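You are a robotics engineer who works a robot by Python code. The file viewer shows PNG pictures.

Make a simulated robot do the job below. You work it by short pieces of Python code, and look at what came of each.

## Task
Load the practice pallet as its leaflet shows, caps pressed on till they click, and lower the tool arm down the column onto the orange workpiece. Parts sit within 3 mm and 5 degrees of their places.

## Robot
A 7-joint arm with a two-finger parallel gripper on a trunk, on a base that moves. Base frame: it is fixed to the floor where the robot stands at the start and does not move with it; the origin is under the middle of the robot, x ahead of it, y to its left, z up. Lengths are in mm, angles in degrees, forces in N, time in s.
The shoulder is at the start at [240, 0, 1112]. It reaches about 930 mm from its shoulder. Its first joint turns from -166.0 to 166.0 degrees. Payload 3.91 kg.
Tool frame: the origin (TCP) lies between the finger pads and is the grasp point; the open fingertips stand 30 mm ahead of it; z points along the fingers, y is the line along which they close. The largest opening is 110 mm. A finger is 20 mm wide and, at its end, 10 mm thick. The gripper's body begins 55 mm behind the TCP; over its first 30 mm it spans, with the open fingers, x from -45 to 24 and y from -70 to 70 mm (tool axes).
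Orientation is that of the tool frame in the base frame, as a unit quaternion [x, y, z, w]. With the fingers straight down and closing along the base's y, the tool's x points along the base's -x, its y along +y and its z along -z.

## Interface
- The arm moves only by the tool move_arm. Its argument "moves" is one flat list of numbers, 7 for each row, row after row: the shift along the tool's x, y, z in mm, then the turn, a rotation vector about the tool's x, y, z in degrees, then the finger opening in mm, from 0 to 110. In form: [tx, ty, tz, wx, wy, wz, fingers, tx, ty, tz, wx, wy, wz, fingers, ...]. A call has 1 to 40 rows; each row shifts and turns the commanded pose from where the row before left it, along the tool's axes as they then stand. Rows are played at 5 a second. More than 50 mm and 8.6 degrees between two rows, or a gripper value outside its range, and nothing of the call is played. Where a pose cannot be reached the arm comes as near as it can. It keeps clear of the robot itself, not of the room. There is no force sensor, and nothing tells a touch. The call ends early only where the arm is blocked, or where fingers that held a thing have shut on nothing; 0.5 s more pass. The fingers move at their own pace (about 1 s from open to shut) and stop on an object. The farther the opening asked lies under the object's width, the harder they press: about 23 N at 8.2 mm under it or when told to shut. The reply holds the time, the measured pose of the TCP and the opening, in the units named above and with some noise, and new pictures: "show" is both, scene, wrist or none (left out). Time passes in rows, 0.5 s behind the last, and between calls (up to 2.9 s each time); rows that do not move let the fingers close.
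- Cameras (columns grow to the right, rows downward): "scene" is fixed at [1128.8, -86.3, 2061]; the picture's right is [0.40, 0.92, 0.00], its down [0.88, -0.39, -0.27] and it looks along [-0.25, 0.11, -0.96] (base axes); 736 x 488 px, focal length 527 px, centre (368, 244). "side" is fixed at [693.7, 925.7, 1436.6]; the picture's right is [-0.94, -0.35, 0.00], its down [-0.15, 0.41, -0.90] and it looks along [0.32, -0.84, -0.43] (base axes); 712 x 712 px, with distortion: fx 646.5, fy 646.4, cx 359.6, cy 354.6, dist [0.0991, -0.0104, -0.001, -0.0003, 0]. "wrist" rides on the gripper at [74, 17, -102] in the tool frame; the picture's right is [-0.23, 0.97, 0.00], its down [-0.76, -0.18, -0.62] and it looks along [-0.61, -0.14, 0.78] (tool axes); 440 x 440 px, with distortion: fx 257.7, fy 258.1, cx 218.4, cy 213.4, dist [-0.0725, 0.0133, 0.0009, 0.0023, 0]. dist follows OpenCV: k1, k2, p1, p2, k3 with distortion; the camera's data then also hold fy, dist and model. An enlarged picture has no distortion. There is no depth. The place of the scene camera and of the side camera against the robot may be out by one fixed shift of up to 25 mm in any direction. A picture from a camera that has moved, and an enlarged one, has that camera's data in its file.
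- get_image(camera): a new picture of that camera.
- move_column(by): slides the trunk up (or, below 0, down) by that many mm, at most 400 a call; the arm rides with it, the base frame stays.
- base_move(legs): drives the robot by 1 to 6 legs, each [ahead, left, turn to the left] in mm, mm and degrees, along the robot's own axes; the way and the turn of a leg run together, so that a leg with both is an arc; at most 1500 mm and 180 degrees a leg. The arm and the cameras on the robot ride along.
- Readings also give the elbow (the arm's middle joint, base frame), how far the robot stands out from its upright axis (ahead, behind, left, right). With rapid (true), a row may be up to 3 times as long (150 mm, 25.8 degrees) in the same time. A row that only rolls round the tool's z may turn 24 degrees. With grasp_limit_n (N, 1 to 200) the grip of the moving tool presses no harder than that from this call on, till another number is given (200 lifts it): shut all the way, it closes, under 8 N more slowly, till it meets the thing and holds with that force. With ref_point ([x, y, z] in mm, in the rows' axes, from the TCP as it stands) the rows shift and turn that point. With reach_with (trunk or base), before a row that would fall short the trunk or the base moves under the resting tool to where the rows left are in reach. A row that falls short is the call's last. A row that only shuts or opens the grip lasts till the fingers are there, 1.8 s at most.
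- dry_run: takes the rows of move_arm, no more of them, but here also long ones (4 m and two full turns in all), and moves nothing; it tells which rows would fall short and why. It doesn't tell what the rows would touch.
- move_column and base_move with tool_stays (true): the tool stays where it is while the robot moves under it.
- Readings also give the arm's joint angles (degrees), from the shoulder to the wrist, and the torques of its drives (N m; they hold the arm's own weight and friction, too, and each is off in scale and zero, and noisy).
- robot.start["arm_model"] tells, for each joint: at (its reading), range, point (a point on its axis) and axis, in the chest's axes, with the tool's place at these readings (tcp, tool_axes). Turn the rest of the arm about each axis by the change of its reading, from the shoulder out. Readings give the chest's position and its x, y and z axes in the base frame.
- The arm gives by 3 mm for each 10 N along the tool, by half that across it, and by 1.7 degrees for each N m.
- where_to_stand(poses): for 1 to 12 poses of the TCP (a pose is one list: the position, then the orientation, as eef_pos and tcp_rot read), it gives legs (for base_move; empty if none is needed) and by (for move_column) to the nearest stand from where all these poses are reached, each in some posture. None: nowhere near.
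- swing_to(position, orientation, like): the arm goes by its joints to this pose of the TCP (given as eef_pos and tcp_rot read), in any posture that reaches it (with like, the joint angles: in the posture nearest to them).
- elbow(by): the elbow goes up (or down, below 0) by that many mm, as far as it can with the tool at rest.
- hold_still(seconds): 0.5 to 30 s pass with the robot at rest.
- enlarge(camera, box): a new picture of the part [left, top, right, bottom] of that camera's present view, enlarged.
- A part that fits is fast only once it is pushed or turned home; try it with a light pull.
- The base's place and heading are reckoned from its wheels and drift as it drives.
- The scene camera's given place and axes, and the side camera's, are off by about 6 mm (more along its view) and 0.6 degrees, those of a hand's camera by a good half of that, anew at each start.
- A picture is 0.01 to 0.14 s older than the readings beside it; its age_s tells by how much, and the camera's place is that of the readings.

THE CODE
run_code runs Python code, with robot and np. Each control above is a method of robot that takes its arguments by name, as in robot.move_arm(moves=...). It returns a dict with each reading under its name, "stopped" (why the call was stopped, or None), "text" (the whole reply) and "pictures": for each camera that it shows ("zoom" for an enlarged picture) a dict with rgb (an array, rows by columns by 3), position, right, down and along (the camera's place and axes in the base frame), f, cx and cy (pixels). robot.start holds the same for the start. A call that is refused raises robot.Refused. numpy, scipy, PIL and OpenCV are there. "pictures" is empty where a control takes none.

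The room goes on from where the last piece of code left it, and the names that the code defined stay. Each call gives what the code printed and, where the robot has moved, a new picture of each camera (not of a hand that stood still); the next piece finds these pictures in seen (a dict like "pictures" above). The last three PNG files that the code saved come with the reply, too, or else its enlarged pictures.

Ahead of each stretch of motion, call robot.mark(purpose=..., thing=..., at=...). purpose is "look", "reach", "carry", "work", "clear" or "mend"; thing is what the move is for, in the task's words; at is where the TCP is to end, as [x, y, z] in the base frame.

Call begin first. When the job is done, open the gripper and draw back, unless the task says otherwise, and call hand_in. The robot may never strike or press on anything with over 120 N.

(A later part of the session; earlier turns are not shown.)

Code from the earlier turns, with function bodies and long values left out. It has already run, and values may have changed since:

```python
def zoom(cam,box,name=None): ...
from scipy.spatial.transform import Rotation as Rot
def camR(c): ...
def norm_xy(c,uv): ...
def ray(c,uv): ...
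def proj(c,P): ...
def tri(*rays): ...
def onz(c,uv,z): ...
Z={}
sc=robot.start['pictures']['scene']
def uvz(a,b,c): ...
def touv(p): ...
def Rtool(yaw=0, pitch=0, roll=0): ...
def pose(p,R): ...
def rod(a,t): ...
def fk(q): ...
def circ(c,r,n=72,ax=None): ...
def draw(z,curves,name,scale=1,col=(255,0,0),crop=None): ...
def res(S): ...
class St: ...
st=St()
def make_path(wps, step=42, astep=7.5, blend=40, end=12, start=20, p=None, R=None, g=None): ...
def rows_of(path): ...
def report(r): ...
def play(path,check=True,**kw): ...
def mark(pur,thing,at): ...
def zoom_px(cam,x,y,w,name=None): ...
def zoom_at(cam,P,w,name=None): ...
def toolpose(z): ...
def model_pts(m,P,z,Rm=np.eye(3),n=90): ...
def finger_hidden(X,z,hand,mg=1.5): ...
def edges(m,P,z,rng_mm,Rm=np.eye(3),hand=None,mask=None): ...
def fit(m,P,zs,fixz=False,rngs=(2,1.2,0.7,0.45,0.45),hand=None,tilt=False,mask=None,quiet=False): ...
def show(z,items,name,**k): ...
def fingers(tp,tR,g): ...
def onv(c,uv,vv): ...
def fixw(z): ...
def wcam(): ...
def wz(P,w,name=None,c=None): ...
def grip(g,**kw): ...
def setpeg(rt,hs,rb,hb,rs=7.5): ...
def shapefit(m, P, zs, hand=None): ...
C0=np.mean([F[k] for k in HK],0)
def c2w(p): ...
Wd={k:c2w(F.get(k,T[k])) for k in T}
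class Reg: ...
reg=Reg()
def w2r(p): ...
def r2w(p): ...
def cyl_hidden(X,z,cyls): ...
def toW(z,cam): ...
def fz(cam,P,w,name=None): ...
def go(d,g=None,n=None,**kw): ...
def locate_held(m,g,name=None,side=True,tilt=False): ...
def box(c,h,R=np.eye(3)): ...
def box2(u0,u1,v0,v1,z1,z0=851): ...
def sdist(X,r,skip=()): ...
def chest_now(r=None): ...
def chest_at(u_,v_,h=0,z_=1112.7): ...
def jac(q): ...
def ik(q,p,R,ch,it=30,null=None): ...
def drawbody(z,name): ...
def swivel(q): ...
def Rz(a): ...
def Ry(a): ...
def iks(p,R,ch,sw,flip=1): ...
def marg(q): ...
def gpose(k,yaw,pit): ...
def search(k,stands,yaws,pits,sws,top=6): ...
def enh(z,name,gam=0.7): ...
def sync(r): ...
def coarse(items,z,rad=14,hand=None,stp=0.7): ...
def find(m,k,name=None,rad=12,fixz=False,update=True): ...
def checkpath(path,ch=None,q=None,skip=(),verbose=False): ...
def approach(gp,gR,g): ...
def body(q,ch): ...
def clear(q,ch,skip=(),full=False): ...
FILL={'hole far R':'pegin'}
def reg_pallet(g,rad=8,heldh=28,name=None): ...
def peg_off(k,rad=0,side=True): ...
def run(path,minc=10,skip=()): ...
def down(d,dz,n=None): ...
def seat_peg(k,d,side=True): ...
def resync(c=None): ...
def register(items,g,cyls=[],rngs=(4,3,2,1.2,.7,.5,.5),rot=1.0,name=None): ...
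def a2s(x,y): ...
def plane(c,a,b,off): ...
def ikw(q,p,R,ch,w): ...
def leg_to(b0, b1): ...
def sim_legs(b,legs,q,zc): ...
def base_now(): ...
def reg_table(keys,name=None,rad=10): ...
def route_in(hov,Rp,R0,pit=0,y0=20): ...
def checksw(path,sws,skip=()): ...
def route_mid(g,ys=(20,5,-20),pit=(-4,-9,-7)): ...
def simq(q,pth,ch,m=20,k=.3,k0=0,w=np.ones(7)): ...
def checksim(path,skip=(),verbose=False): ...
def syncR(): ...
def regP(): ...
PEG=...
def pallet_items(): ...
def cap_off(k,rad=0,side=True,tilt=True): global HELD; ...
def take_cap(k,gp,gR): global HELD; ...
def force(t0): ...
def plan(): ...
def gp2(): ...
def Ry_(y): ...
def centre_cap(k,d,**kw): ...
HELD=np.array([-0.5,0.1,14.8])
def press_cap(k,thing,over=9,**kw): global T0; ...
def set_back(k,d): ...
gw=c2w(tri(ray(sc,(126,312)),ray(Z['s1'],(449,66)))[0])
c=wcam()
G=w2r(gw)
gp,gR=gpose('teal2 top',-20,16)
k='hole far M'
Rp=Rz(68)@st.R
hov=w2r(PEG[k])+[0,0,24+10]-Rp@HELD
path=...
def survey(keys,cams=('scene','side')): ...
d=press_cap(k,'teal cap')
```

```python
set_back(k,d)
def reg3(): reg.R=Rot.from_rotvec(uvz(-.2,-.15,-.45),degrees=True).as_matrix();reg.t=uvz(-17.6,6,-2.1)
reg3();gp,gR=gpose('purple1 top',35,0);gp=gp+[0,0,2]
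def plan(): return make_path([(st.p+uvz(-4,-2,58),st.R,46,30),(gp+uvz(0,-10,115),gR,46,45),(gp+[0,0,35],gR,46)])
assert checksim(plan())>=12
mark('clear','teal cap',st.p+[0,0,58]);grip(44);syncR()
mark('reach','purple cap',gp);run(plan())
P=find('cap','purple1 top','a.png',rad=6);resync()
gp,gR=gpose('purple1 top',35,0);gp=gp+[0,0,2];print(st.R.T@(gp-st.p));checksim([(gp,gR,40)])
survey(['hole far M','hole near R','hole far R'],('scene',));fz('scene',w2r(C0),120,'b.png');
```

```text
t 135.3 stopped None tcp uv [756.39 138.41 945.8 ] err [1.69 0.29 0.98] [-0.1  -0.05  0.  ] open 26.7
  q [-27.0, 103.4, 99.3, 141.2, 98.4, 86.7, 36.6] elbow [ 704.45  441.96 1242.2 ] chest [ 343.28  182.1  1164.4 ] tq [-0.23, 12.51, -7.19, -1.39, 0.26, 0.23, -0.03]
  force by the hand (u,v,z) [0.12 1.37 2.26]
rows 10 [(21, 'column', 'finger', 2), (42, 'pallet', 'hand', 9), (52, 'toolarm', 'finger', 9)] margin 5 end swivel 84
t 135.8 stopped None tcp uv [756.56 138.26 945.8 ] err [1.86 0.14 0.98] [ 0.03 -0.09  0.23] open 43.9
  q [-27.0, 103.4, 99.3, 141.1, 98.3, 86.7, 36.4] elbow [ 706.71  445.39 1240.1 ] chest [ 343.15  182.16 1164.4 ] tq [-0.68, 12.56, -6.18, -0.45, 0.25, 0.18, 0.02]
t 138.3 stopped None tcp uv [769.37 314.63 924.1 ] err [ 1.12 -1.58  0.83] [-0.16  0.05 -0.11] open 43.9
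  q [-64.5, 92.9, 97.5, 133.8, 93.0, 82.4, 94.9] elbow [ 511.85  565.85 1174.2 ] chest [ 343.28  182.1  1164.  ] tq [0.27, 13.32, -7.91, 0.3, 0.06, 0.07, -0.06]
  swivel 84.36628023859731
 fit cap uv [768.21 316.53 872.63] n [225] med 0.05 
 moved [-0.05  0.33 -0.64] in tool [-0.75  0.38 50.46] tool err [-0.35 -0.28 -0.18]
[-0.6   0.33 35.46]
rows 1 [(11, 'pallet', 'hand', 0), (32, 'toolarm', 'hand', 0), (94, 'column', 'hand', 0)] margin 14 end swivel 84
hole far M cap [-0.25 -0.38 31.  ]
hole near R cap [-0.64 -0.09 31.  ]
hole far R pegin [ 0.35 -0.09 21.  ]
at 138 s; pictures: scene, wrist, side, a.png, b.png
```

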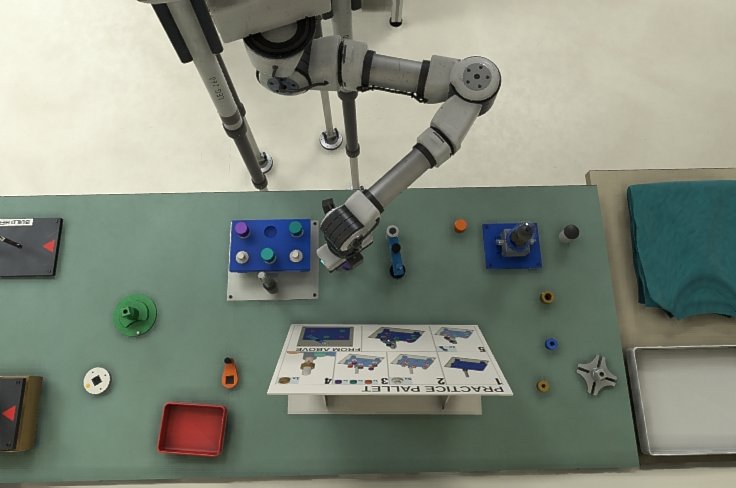

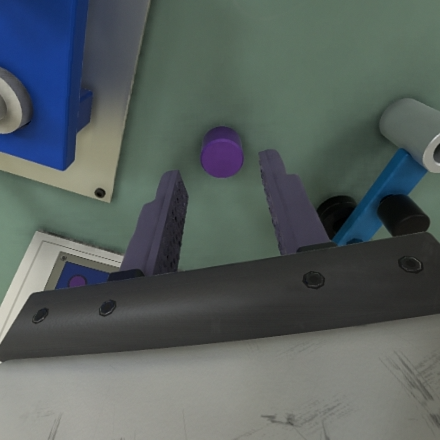

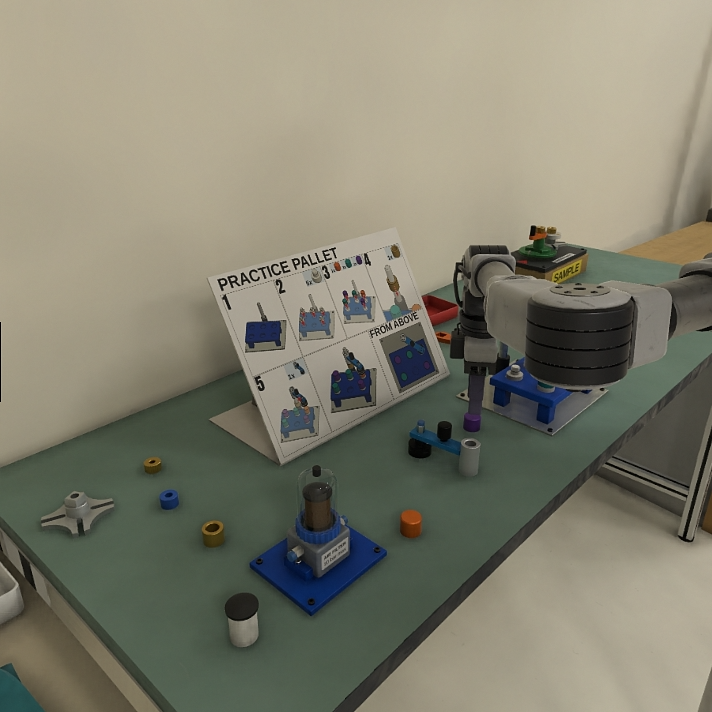

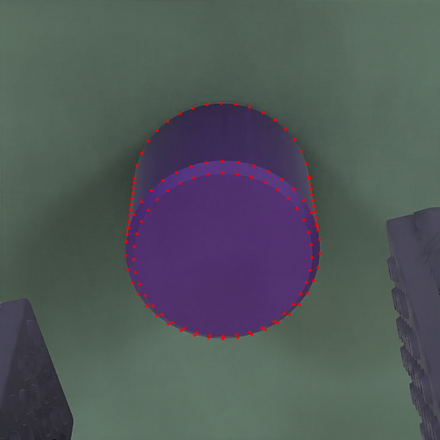

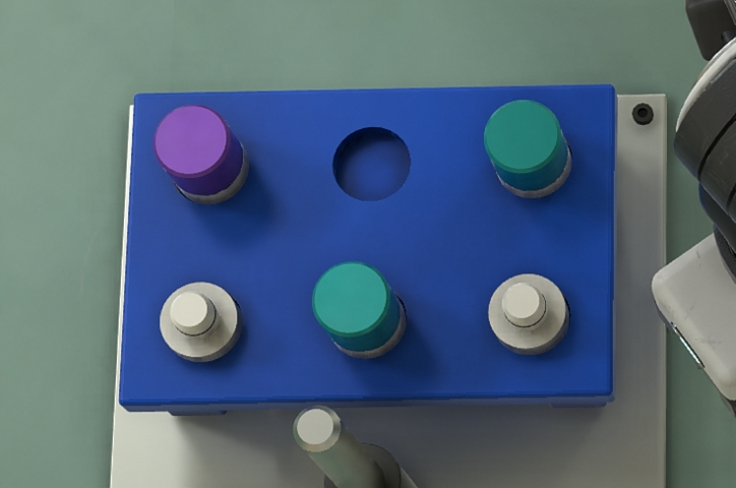

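```python
take_cap('purple1 top',gp,gR);reg3()
k='hole far L';Rp=Rz(-50)@st.R;hov=w2r(PEG[k])+[0,0,24+8]-Rp@HELD
path=make_path([(st.p+uvz(0,0,112),Rz(-20)@st.R,0,45),(hov+uvz(0,4,32),Rp,0,28),(hov,Rp,0)])
assert checksim(path)>=14
mark('carry','purple cap',hov-[0,0,22]);run(path)
d=cap_off(k,5)
```

```text
t 139.4 stopped None tcp uv [767.16 317.06 888.8 ] err [-1.04  0.53  1.17] [-0.16  0.05  0.  ] open 40.7
  q [-64.3, 90.6, 102.2, 132.8, 97.8, 80.6, 94.9] elbow [ 512.    566.02 1154.9 ] chest [ 343.4   182.59 1161.1 ] tq [-0.04, 13.1, -8.15, 0.98, -0.05, 0.1, -0.09]
t 140.2 stopped None tcp uv [767.16 317.06 888.9 ] err [-1.04  0.53  1.27] [-0.16  0.05  0.  ] open 26.8
  q [-64.3, 90.6, 102.2, 132.8, 97.8, 80.6, 94.9] elbow [ 512.    566.02 1154.9 ] chest [ 343.31  182.55 1161.1 ] tq [-0.04, 13.03, -7.75, 0.9, 0.0, -0.05, -0.04]
 fit cap uv [767.35 318.18 872.53] n [168] med 0.07 
 held [-0.07  0.09 14.97] tool err [-0.81  1.56 -0.14]
rows 11 [(22, 'pallet', 'hand', 0), (44, 'column', 'hand', 10), (44, 'toolarm', 'hand', 0)] margin 9 end swivel 84
t 142.8 stopped None tcp uv [761.32 203.07 974.9 ] err [ 1.31 -0.73  1.64] [-0.15  0.04  0.19] open 26.8
  q [-48.3, 96.9, 89.2, 137.6, 84.5, 85.4, 124.7] elbow [ 605.11  530.47 1203.9 ] chest [ 343.4   182.59 1161.1 ] tq [0.55, 11.86, -7.49, -0.99, 0.03, -0.09, -0.07]
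  swivel 83.84883809487685
 coarse [ 1.51 -0.24  0.  ]
 reg t [-16.19   6.06  -2.  ] rot [-0.04 -0.14 -0.24] n [177, 161, 67, 170, 90, 214] med 0.02
 fit cap uv [761.97 205.27 960.81] n [161, 90] med 0.10 ('tilt', array([0.82, 2.12, 0.  ]))
 held [ 1.34  0.61 12.64] tool err [3.13 0.57 0.19]
d [ -0.71  -1.28 -34.27]
at 143 s; pictures: scene, wrist, side, a.png, b.png, c.png
```

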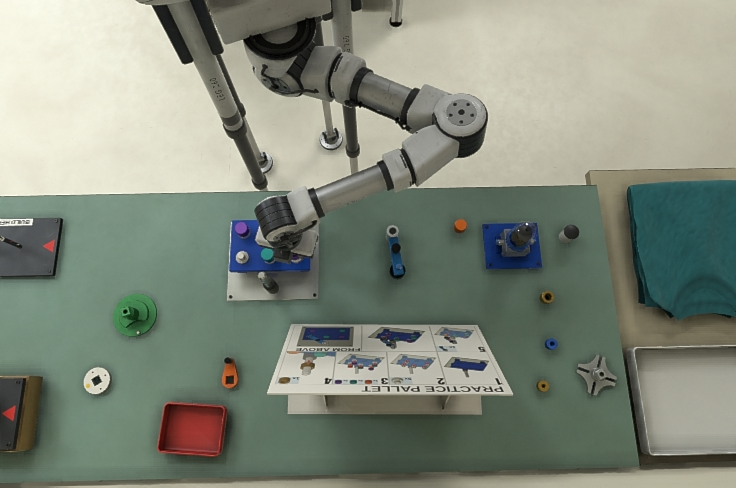

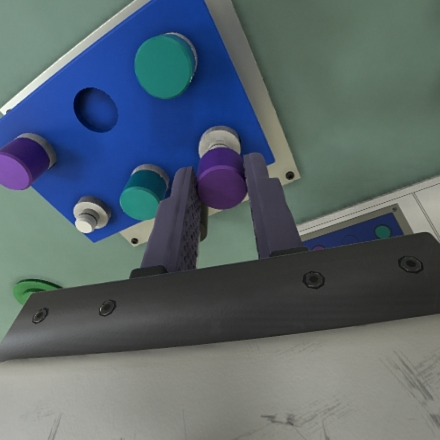

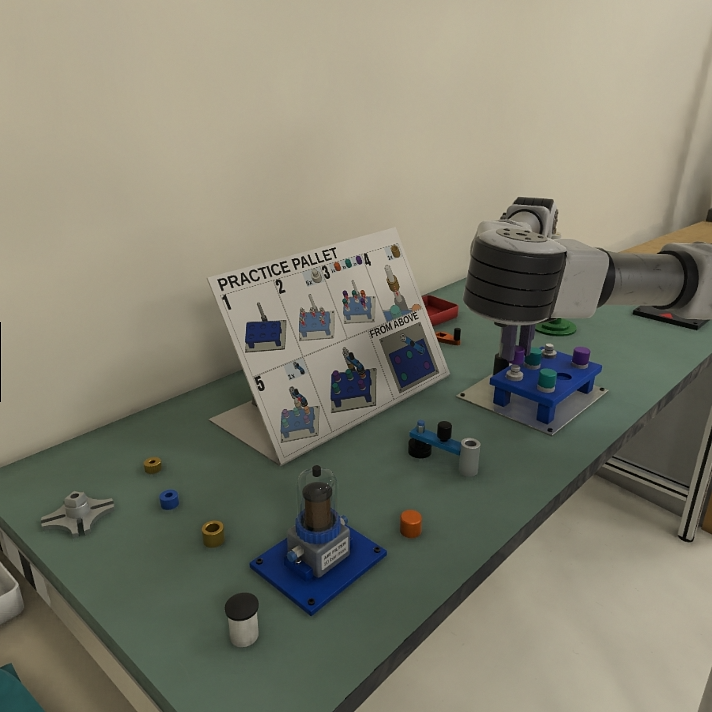

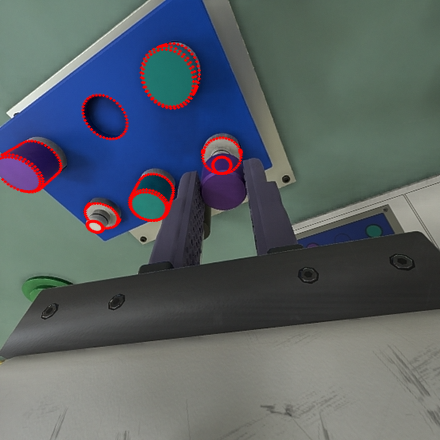

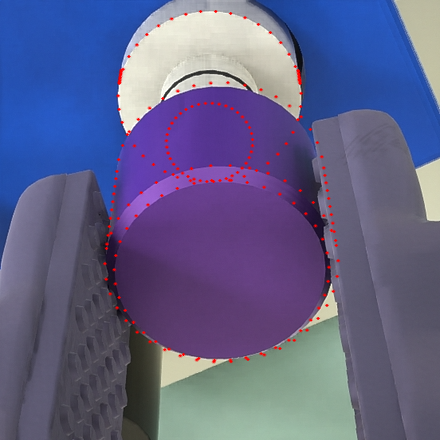

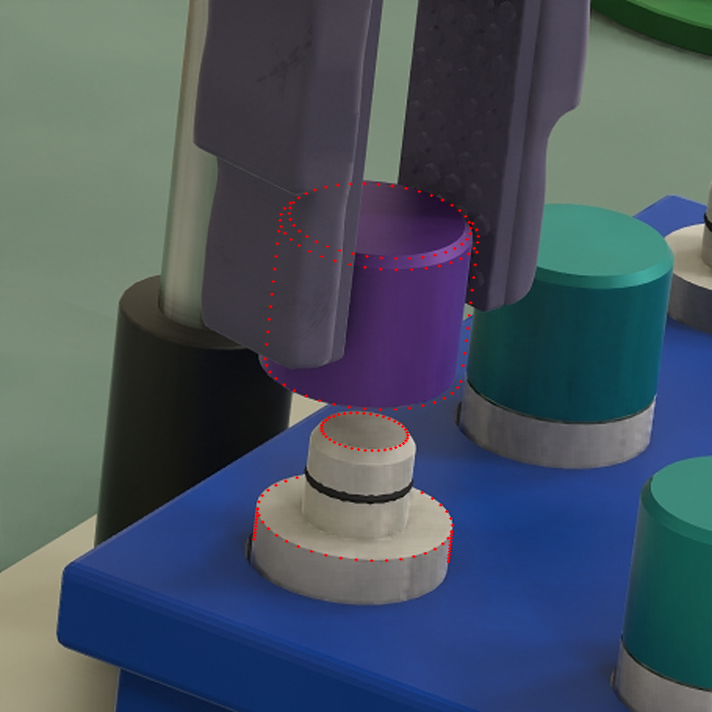

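```python
c=wcam();hand=(c['tp'],c['tR'],28);P0=c['tp']+c['tR']@[-0.07,0.09,14.97]
zw=wz(P0-[0,0,12],100,c=c);zs=fz('side',P0-[0,0,20],60)
for tl in (False,True):
    for P1 in (P0,c['tp']+c['tR']@HELD):
        P=fit('cap',P1,[zw],hand=hand,tilt=tl,rngs=(.6,.5,.45));print((P-c['tp'])@c['tR'])
P=fit('cap',P0,[zw,zs],hand=hand,rngs=(1.2,.8,.6,.5,.45));print((P-c['tp'])@c['tR'],touv(w2r(PEG[k])-P))
show(zw,[('cap',P),('pegin',w2r(PEG[k]))],'b.png',scale=2);show(zs,[('cap',P),('pegin',w2r(PEG[k]))],'c.png');
```

```text
fit cap uv [763.24 204.36 958.39] n [169] med 0.07 
[-0.13  0.06 15.06]
 fit cap uv [763.25 204.36 958.38] n [169] med 0.07 
[-0.13  0.06 15.07]
 fit cap uv [763.26 204.41 958.39] n [166] med 0.05 ('tilt', array([-0.51, -0.01,  0.  ]))
[-0.13  0.11 15.06]
 fit cap uv [763.27 204.4  958.37] n [166] med 0.05 ('tilt', array([-0.51, -0.01,  0.  ]))
[-0.14  0.1  15.08]
 fit cap uv [763.27 204.35 958.35] n [168, 50] med 0.08 
[-0.16  0.06 15.1 ] [ -2.01  -0.37 -31.81]
at 143 s; pictures: b.png, c.png
```

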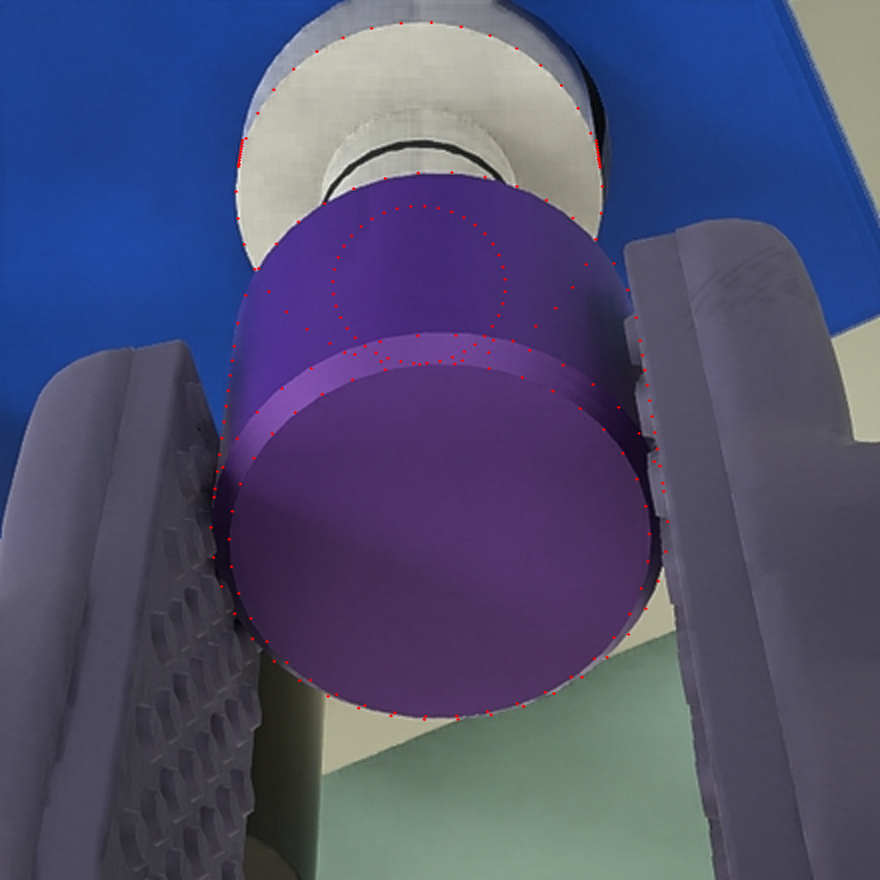

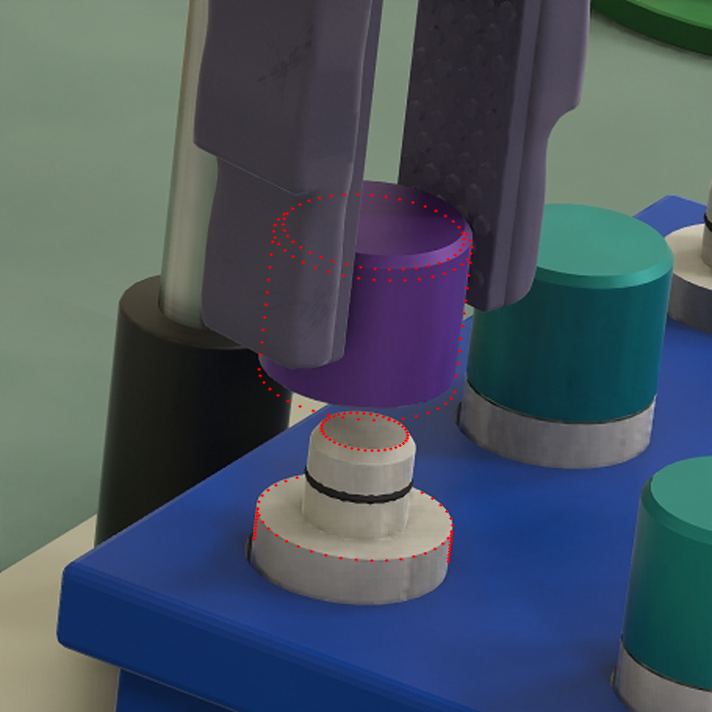

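```python
HELD=np.array([-0.1,0.08,15.0]);d=cap_off(k)
```

```text
reg t [-16.19   6.05  -2.01] rot [-0.05 -0.14 -0.24] n [173, 161, 67, 170, 90, 215] med 0.02
 fit cap uv [761.98 205.25 960.77] n [161, 91] med 0.11 ('tilt', array([0.78, 2.13, 0.  ]))
 held [ 1.32  0.6  12.68] tool err [0. 0. 0.]
d [ -0.73  -1.28 -34.24]
at 143 s; pictures: a.png, b.png, c.png
```

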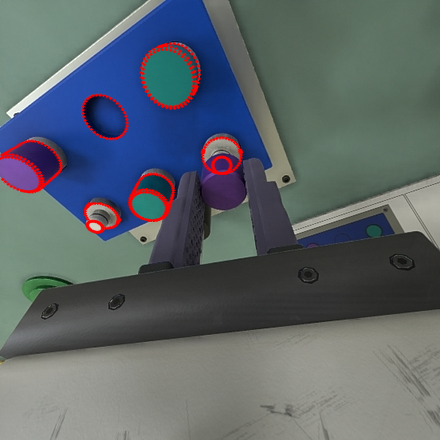

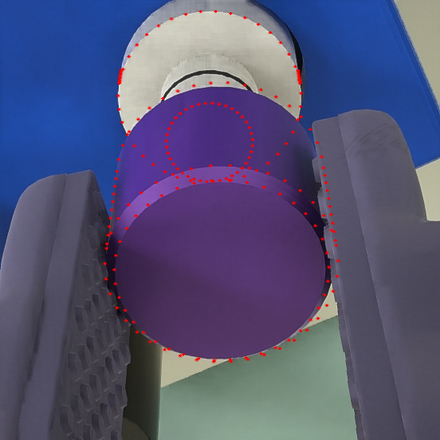

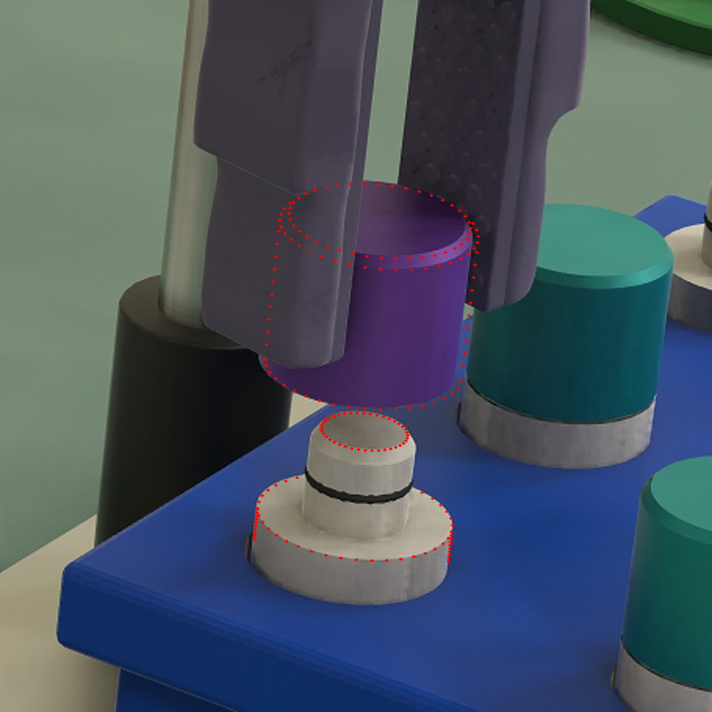

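```python
print([robot.get_image(camera=cm)['pictures'][cm]['age_s'] for cm in('side','wrist')])
report(robot.hold_still(seconds=0.5))
HELD=np.array([-0.1,0.08,15.0]);d=cap_off(k)
```

```text
[0.126, 0.031]
t 143.3 stopped None tcp uv [761.29 203.16 975.2 ] err [-1.86 -1.2   1.75] [-0.14 -0.07  0.19] open 26.8
  q [-48.4, 96.9, 89.2, 137.6, 84.5, 85.4, 124.7] elbow [ 605.11  530.47 1203.9 ] chest [ 343.31  182.55 1161.1 ] tq [0.19, 12.33, -7.54, -1.34, 0.04, 0.0, 0.04]
 reg t [-16.19   6.07  -1.88] rot [-0.05 -0.12 -0.25] n [174, 161, 67, 170, 90, 212] med 0.02
 fit cap uv [762.86 204.68 959.5 ] n [164, 112] med 0.09 ('tilt', array([-0.69, -0.18,  0.  ]))
 held [ 0.29  0.22 14.31] tool err [-0.03  0.07  0.36]
d [ -1.59  -0.7  -32.84]
at 143 s; pictures: scene, wrist, side, a.png, b.png, c.png
```

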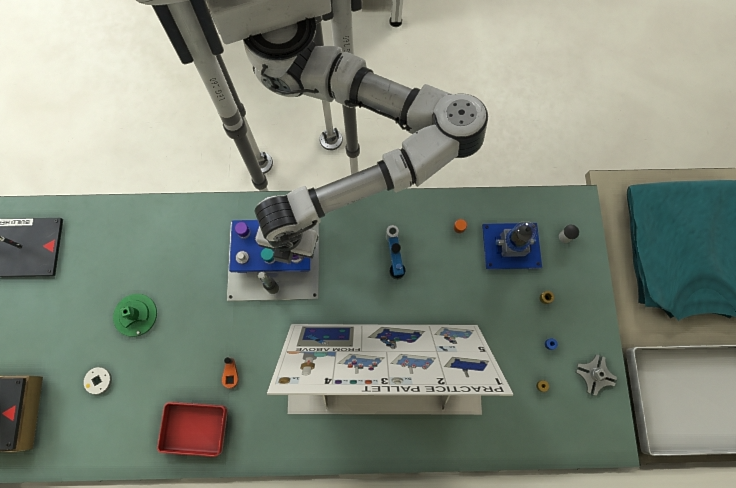

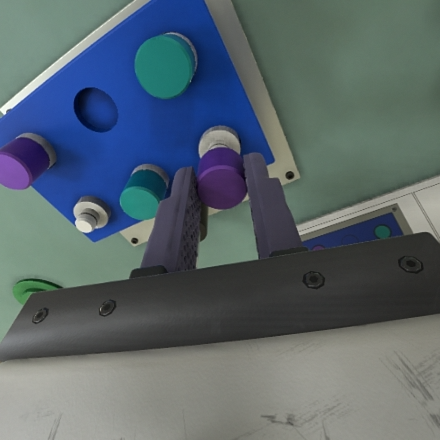

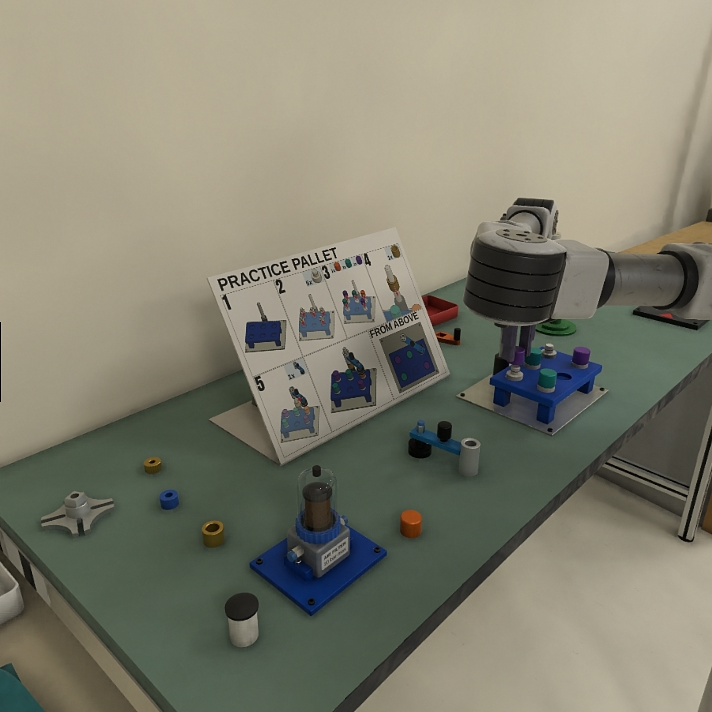

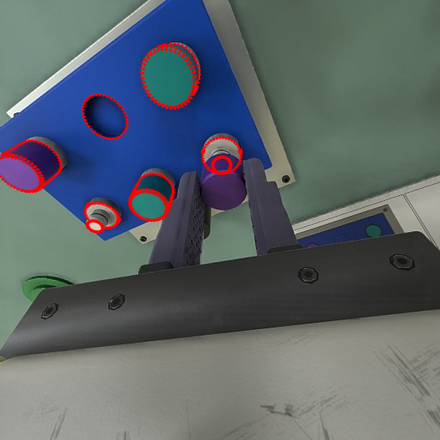

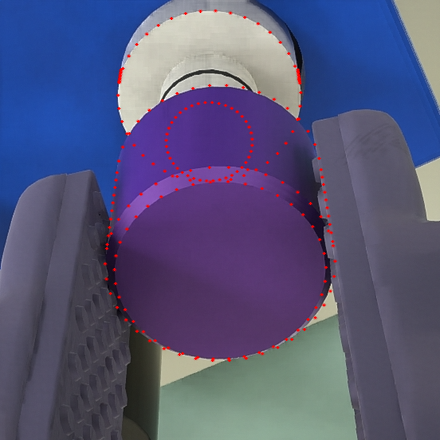

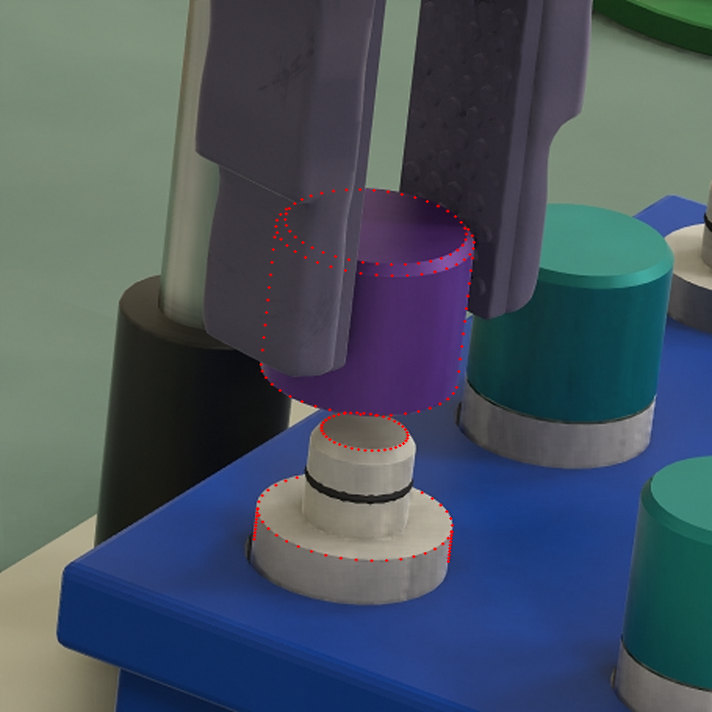

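```python
def down(d,dz,n=None):
    dxy=d*[1,1,0];n=n or max(2,int(np.ceil(dz/4.5)));f=np.linspace(0,1,n+1)[1:]
    return play([(st.p+dxy-[0,0,dz*a],st.R,st.g) for a in list(f)+[1]])
d=press_cap(k,'purple cap',over=8)
```

```text
reg t [-16.19   6.06  -1.89] rot [-0.04 -0.13 -0.25] n [174, 162, 68, 170, 90, 213] med 0.02
 fit cap uv [762.88 204.7  959.51] n [165, 113] med 0.06 ('tilt', array([-0.66, -0.21,  0.  ]))
 held [ 0.27  0.24 14.3 ] tool err [0. 0. 0.]
d [ -1.62  -0.72 -32.86]
t 143.9 stopped None tcp uv [761.06 203.71 969.8 ] err [-0.45  0.01  1.35] [-0.14 -0.07  0.19] open 26.8
  q [-48.3, 96.7, 90.0, 138.0, 85.3, 85.0, 124.2] elbow [ 605.77  532.27 1203.6 ] chest [ 343.4   182.59 1161.1 ] tq [0.03, 11.87, -7.87, -1.14, 0.04, -0.06, -0.01]
 reg t [-18.87   6.71  -1.02] rot [-0.03 -0.03 -0.35] n [178, 143, 60, 166, 90, 214] med 0.01
 fit cap uv [758.27 204.47 955.81] n [171, 116] med 0.08 ('tilt', array([-0.58, -0.17,  0.  ]))
 held [ 0.4   0.34 13.92] tool err [-2.89  0.36  1.27]
d [  0.45   0.1  -28.31]
t 145.6 stopped None tcp uv [761.65 203.85 949.1 ] err [ 2.15 -0.7   5.69] [-0.13 -0.18  0.19] open 27.2
  q [-47.8, 94.4, 93.7, 137.7, 89.6, 84.2, 124.1] elbow [ 612.17  532.76 1187.7 ] chest [ 341.42  181.87 1163.3 ] tq [0.21, 10.57, -3.54, -1.21, 0.19, -0.35, -0.03]
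  force by the hand (u,v,z) [  0.64  -0.14 -14.39]
 reg t [-17.13   5.37  -2.42] rot [ 0.   -0.13 -0.33] n [175, 135, 0, 90, 214] med 0.02
 fit cap uv [761.15 203.1  936.1 ] n [165, 107] med 0.08 ('tilt', array([-0.04,  0.55,  0.  ]))
 held [ 0.44  0.18 11.61] tool err [ 2.03 -1.73  4.3 ]
d [-0.73  0.13 -9.93]
t 146.5 stopped None tcp uv [762.06 204.67 953.  ] err [ 0.53  1.85 -6.21] [-0.03  0.05  0.34] open 27.0
  q [-48.2, 94.8, 92.7, 138.0, 88.7, 84.5, 124.1] elbow [ 609.7   532.71 1192.2 ] chest [ 342.72  181.87 1163.2 ] tq [-0.59, 11.98, -7.25, -0.45, -0.1, 0.08, 0.06]
  force by the hand (u,v,z) [-1.99  1.28 -0.13]
 reg t [-16.68   6.5   -2.45] rot [ 0.02 -0.09 -0.42] n [176, 134, 0, 90, 215] med 0.02
 fit cap uv [761.03 204.82 940.64] n [164, 94] med 0.07 ('tilt', array([0.02, 0.65, 0.  ]))
 held [ 0.28  0.09 11.96] tool err [-0.23  1.84 -6.6 ]
d [ -0.07  -0.51 -14.5 ]
cap top from hole [-0.43  0.11 35.5 ]
at 147 s; pictures: scene, wrist, side, a.png, c.png, b.png
```

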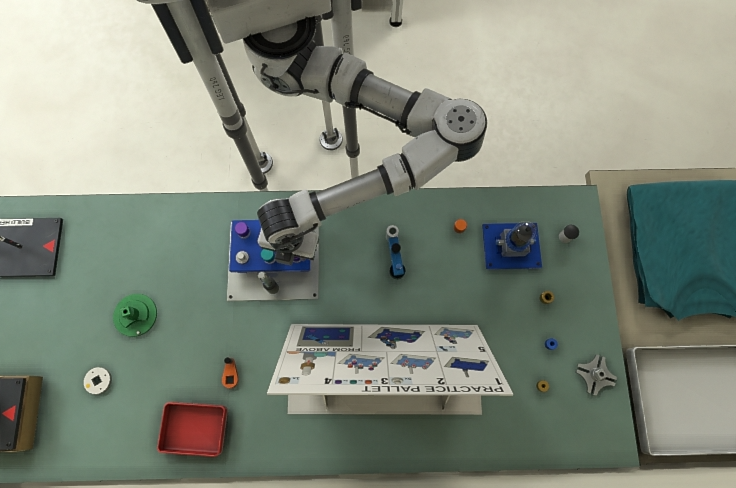

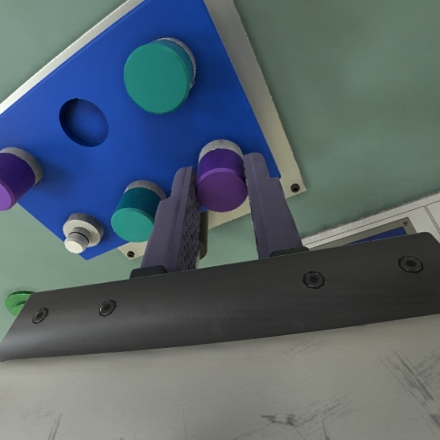

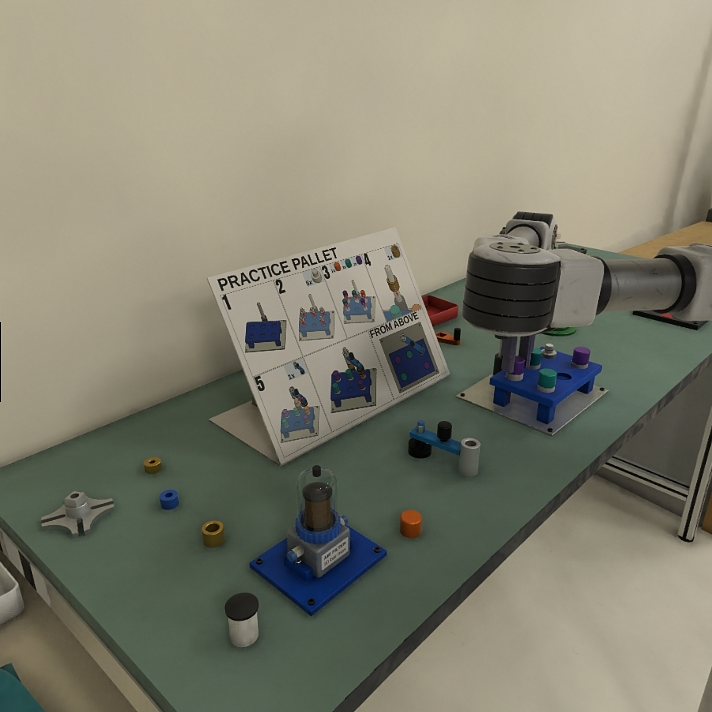

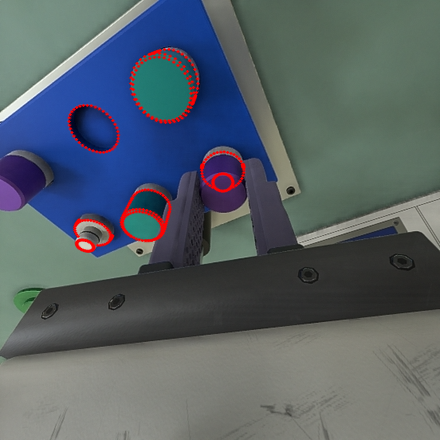

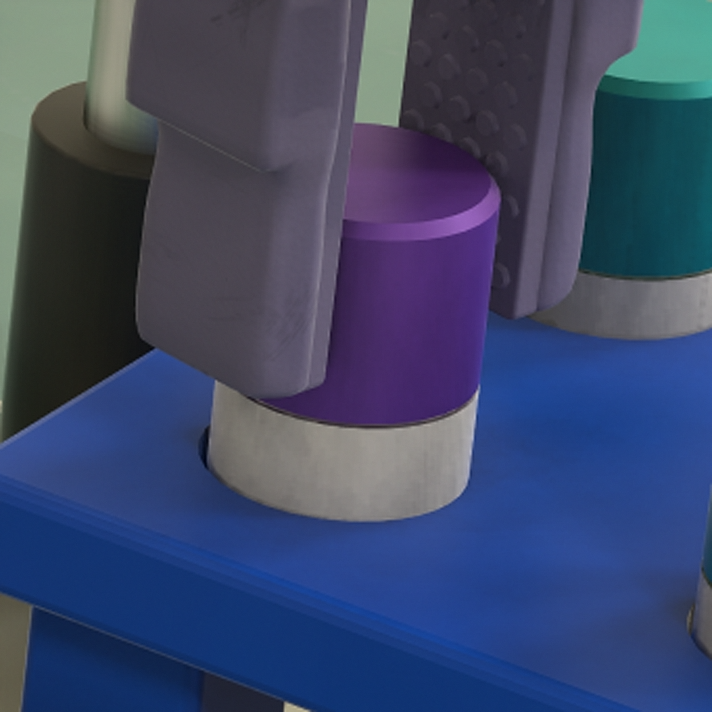

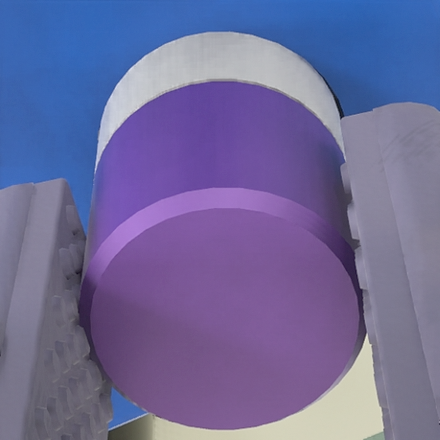

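```python
set_back(k,d);reg3()
def settle(path): return path+[path[-1]]
gp,gR=gpose('orange top',60,0);gp=gp+[0,0,2]
def plan(): return make_path([(st.p+uvz(0,2,55),st.R,44,35),(gp+uvz(0,-30,110),gR,46,55),(gp+[0,0,35],gR,46)])
assert checksim(plan())>=12
mark('clear','purple cap',st.p+[0,0,55]);grip(41);syncR()
mark('reach','orange cap',gp);run(plan())
P=find('cap','orange top','a.png',rad=7);resync()
gp,gR=gpose('orange top',60,0);gp=gp+[0,0,2];dd=st.R.T@(gp-st.p);print(dd);checksim([(gp,gR,40)])
survey(['hole far L','hole far M','hole far R'],('scene',));fz('scene',w2r(C0),120,'b.png');
```

```text
t 147.1 stopped None tcp uv [760.93 203.23 949.4 ] err [-0.67 -1.36  1.39] [-0.03  0.05  0.34] open 27.0
  q [-47.9, 94.6, 93.5, 137.9, 89.4, 84.3, 123.9] elbow [ 611.16  533.1  1189.4 ] chest [ 342.87  182.04 1163.3 ] tq [-0.28, 11.49, -7.13, -0.6, -0.16, -0.19, 0.06]
  force by the hand (u,v,z) [-1.27  0.11 -1.62]
rows 16 [(28, 'filter', 'hand', 15), (29, 'toolarm', 'finger', 8), (37, 'column', 'hand', 0)] margin 8 end swivel 86
t 147.9 stopped None tcp uv [760.93 203.23 949.3 ] err [-0.67 -1.36  1.29] [-0.25 -0.08  0.09] open 40.9
  q [-47.9, 94.5, 93.5, 137.9, 89.4, 84.2, 124.2] elbow [ 610.68  528.79 1190.7 ] chest [ 342.72  181.87 1163.3 ] tq [0.16, 11.99, -7.6, -0.84, 0.04, 0.08, 0.03]
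t 151.5 stopped None tcp uv [683.1  585.36 921.7 ] err [-1.95  1.33 -0.62] [ 0.15 -0.17 -0.2 ] open 43.7
  q [-94.7, 91.0, 96.2, 115.1, 91.9, 83.9, 118.7] elbow [ 322.72  560.13 1166.  ] chest [ 342.93  181.63 1164.4 ] tq [-0.35, 14.91, -8.49, 0.07, 0.14, -0.07, 0.0]
  swivel 85.81900595661529
 fit cap uv [686.18 585.14 873.82] n [225] med 0.05 
 moved [1.12 1.1  1.5 ] in tool [-0.2  -1.36 49.01] tool err [-0.16  1.42  0.52]
[-0.37 -1.27 34.01]
rows 1 [(27, 'filterb', 'finger', 0), (28, 'filter', 'hand', 0), (81, 'toolarm', 'hand', 0)] margin 33 end swivel 86
hole far L cap [-0.49 -0.24 31.  ]
hole far M cap [-0.25 -0.38 31.  ]
hole far R pegin [ 0.35 -0.09 21.  ]
at 152 s; pictures: scene, wrist, side, a.png, b.png
```

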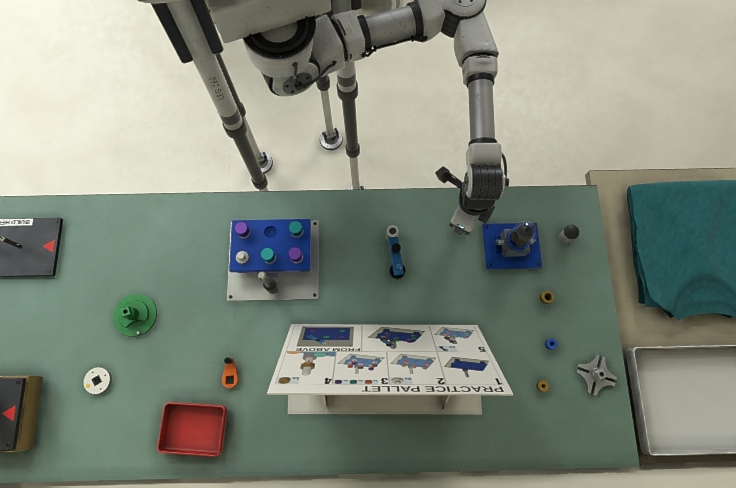

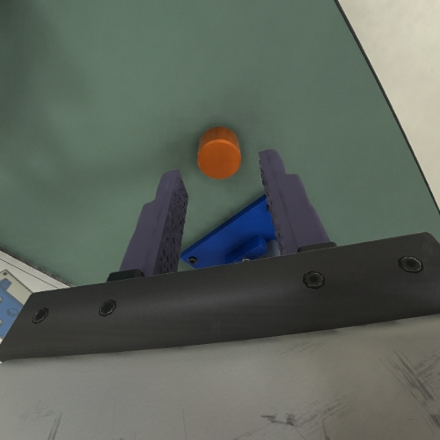

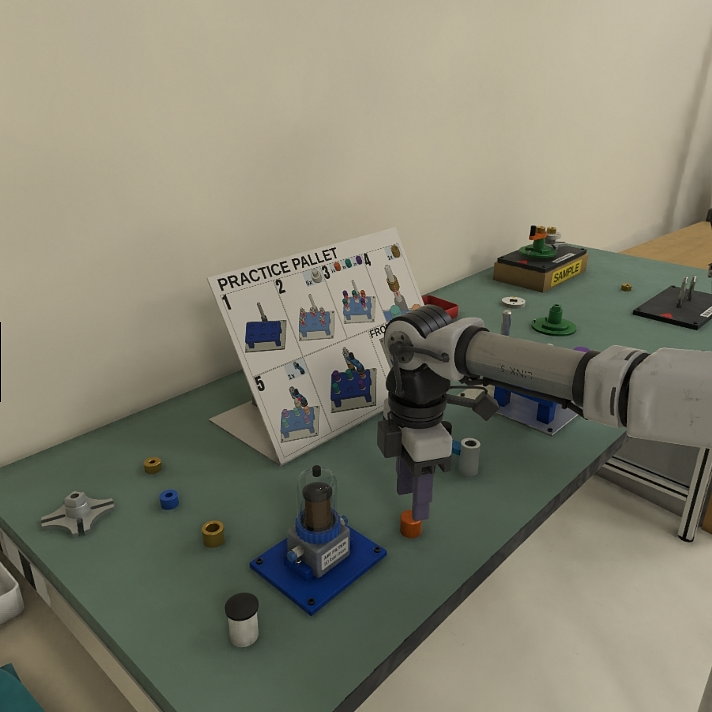

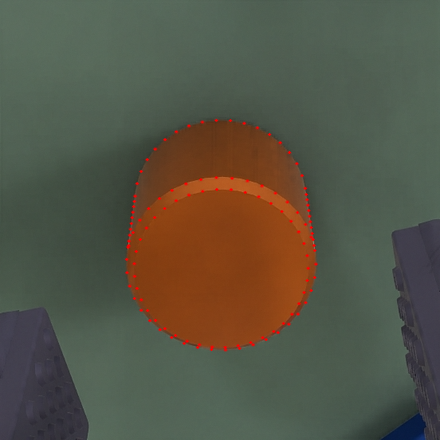

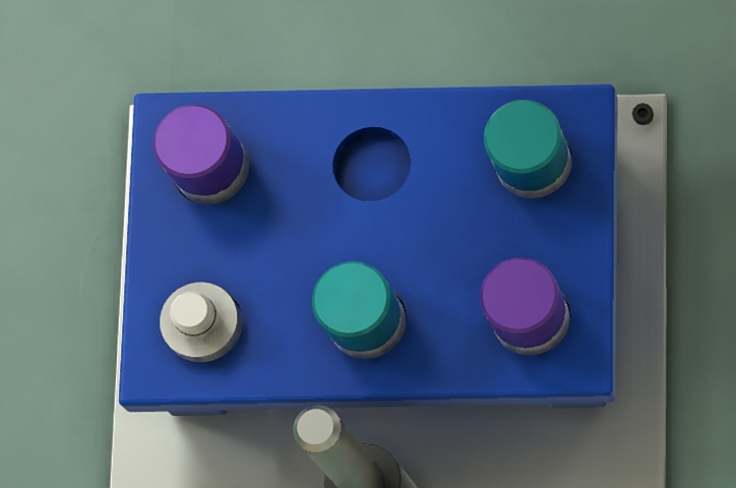

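```python
take_cap('orange top',gp,gR);reg3()
k='hole far R';Rp=Rz(-40)@st.R;hov=w2r(PEG[k])+[0,0,24+7]-Rp@HELD
path=make_path([(st.p+uvz(0,-6,110),st.R,0,55),(uvz(745,240,1008),Rz(-28)@st.R,0,80),(hov+uvz(-3,3,38),Rp,0,28),(hov,Rp,0)])
assert checksim(path)>=14
mark('carry','orange cap',hov-[0,0,21]);run(settle(path))
d=cap_off(k,5)
```

```text
t 152.7 stopped None tcp uv [685.08 586.08 888.9 ] err [-1.1   0.94  0.08] [ 0.24 -0.1  -0.06] open 40.9
  q [-94.0, 88.8, 99.8, 114.1, 95.4, 81.5, 118.6] elbow [ 329.01  562.21 1149.4 ] chest [ 342.97  181.54 1164.4 ] tq [0.35, 14.77, -8.87, 0.55, 0.06, 0.04, -0.02]
t 153.7 stopped None tcp uv [685.12 585.99 889.1 ] err [-1.06  0.85  0.28] [ 0.15 -0.17 -0.2 ] open 26.9
  q [-94.0, 88.8, 99.8, 114.1, 95.3, 81.5, 118.6] elbow [ 329.01  562.21 1149.4 ] chest [ 342.97  181.54 1164.4 ] tq [-0.38, 14.51, -8.99, 0.18, 0.02, -0.07, 0.03]
 fit cap uv [685.15 584.15 873.63] n [170] med 0.07 
 held [ 0.98  0.06 15.47] tool err [-0.49 -0.2   0.29]
rows 18 [(28, 'filter', 'hand', 0), (32, 'filterb', 'finger', 0), (33, 'toolarm', 'finger', 6)] margin 7 end swivel 79
t 157.7 stopped None tcp uv [764.17  83.04 973.6 ] err [ 3.31 -1.4   0.42] [0.11 0.09 0.19] open 26.9
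  q [-25.5, 101.1, 92.3, 132.8, 83.4, 80.9, 72.4] elbow [ 711.01  438.18 1230.9 ] chest [ 343.52  181.77 1163.8 ] tq [-0.21, 12.12, -7.74, -0.93, 0.05, -0.09, 0.07]
  swivel 78.9107331714579
 coarse [ 0.22 -0.78  0.  ]
 reg t [-17.04   5.37  -2.34] rot [-0.17 -0.02 -0.32] n [68, 236, 227, 175, 90] med 0.01
 fit cap uv [763.8   82.75 957.36] n [168, 88] med 0.06 ('tilt', array([0.09, 0.02, 0.  ]))
 held [ 1.33  0.17 14.65] tool err [ 4.24 -1.43 -1.18]
d [ -3.09   0.86 -30.99]
at 158 s; pictures: scene, wrist, side, a.png, b.png, c.png
```

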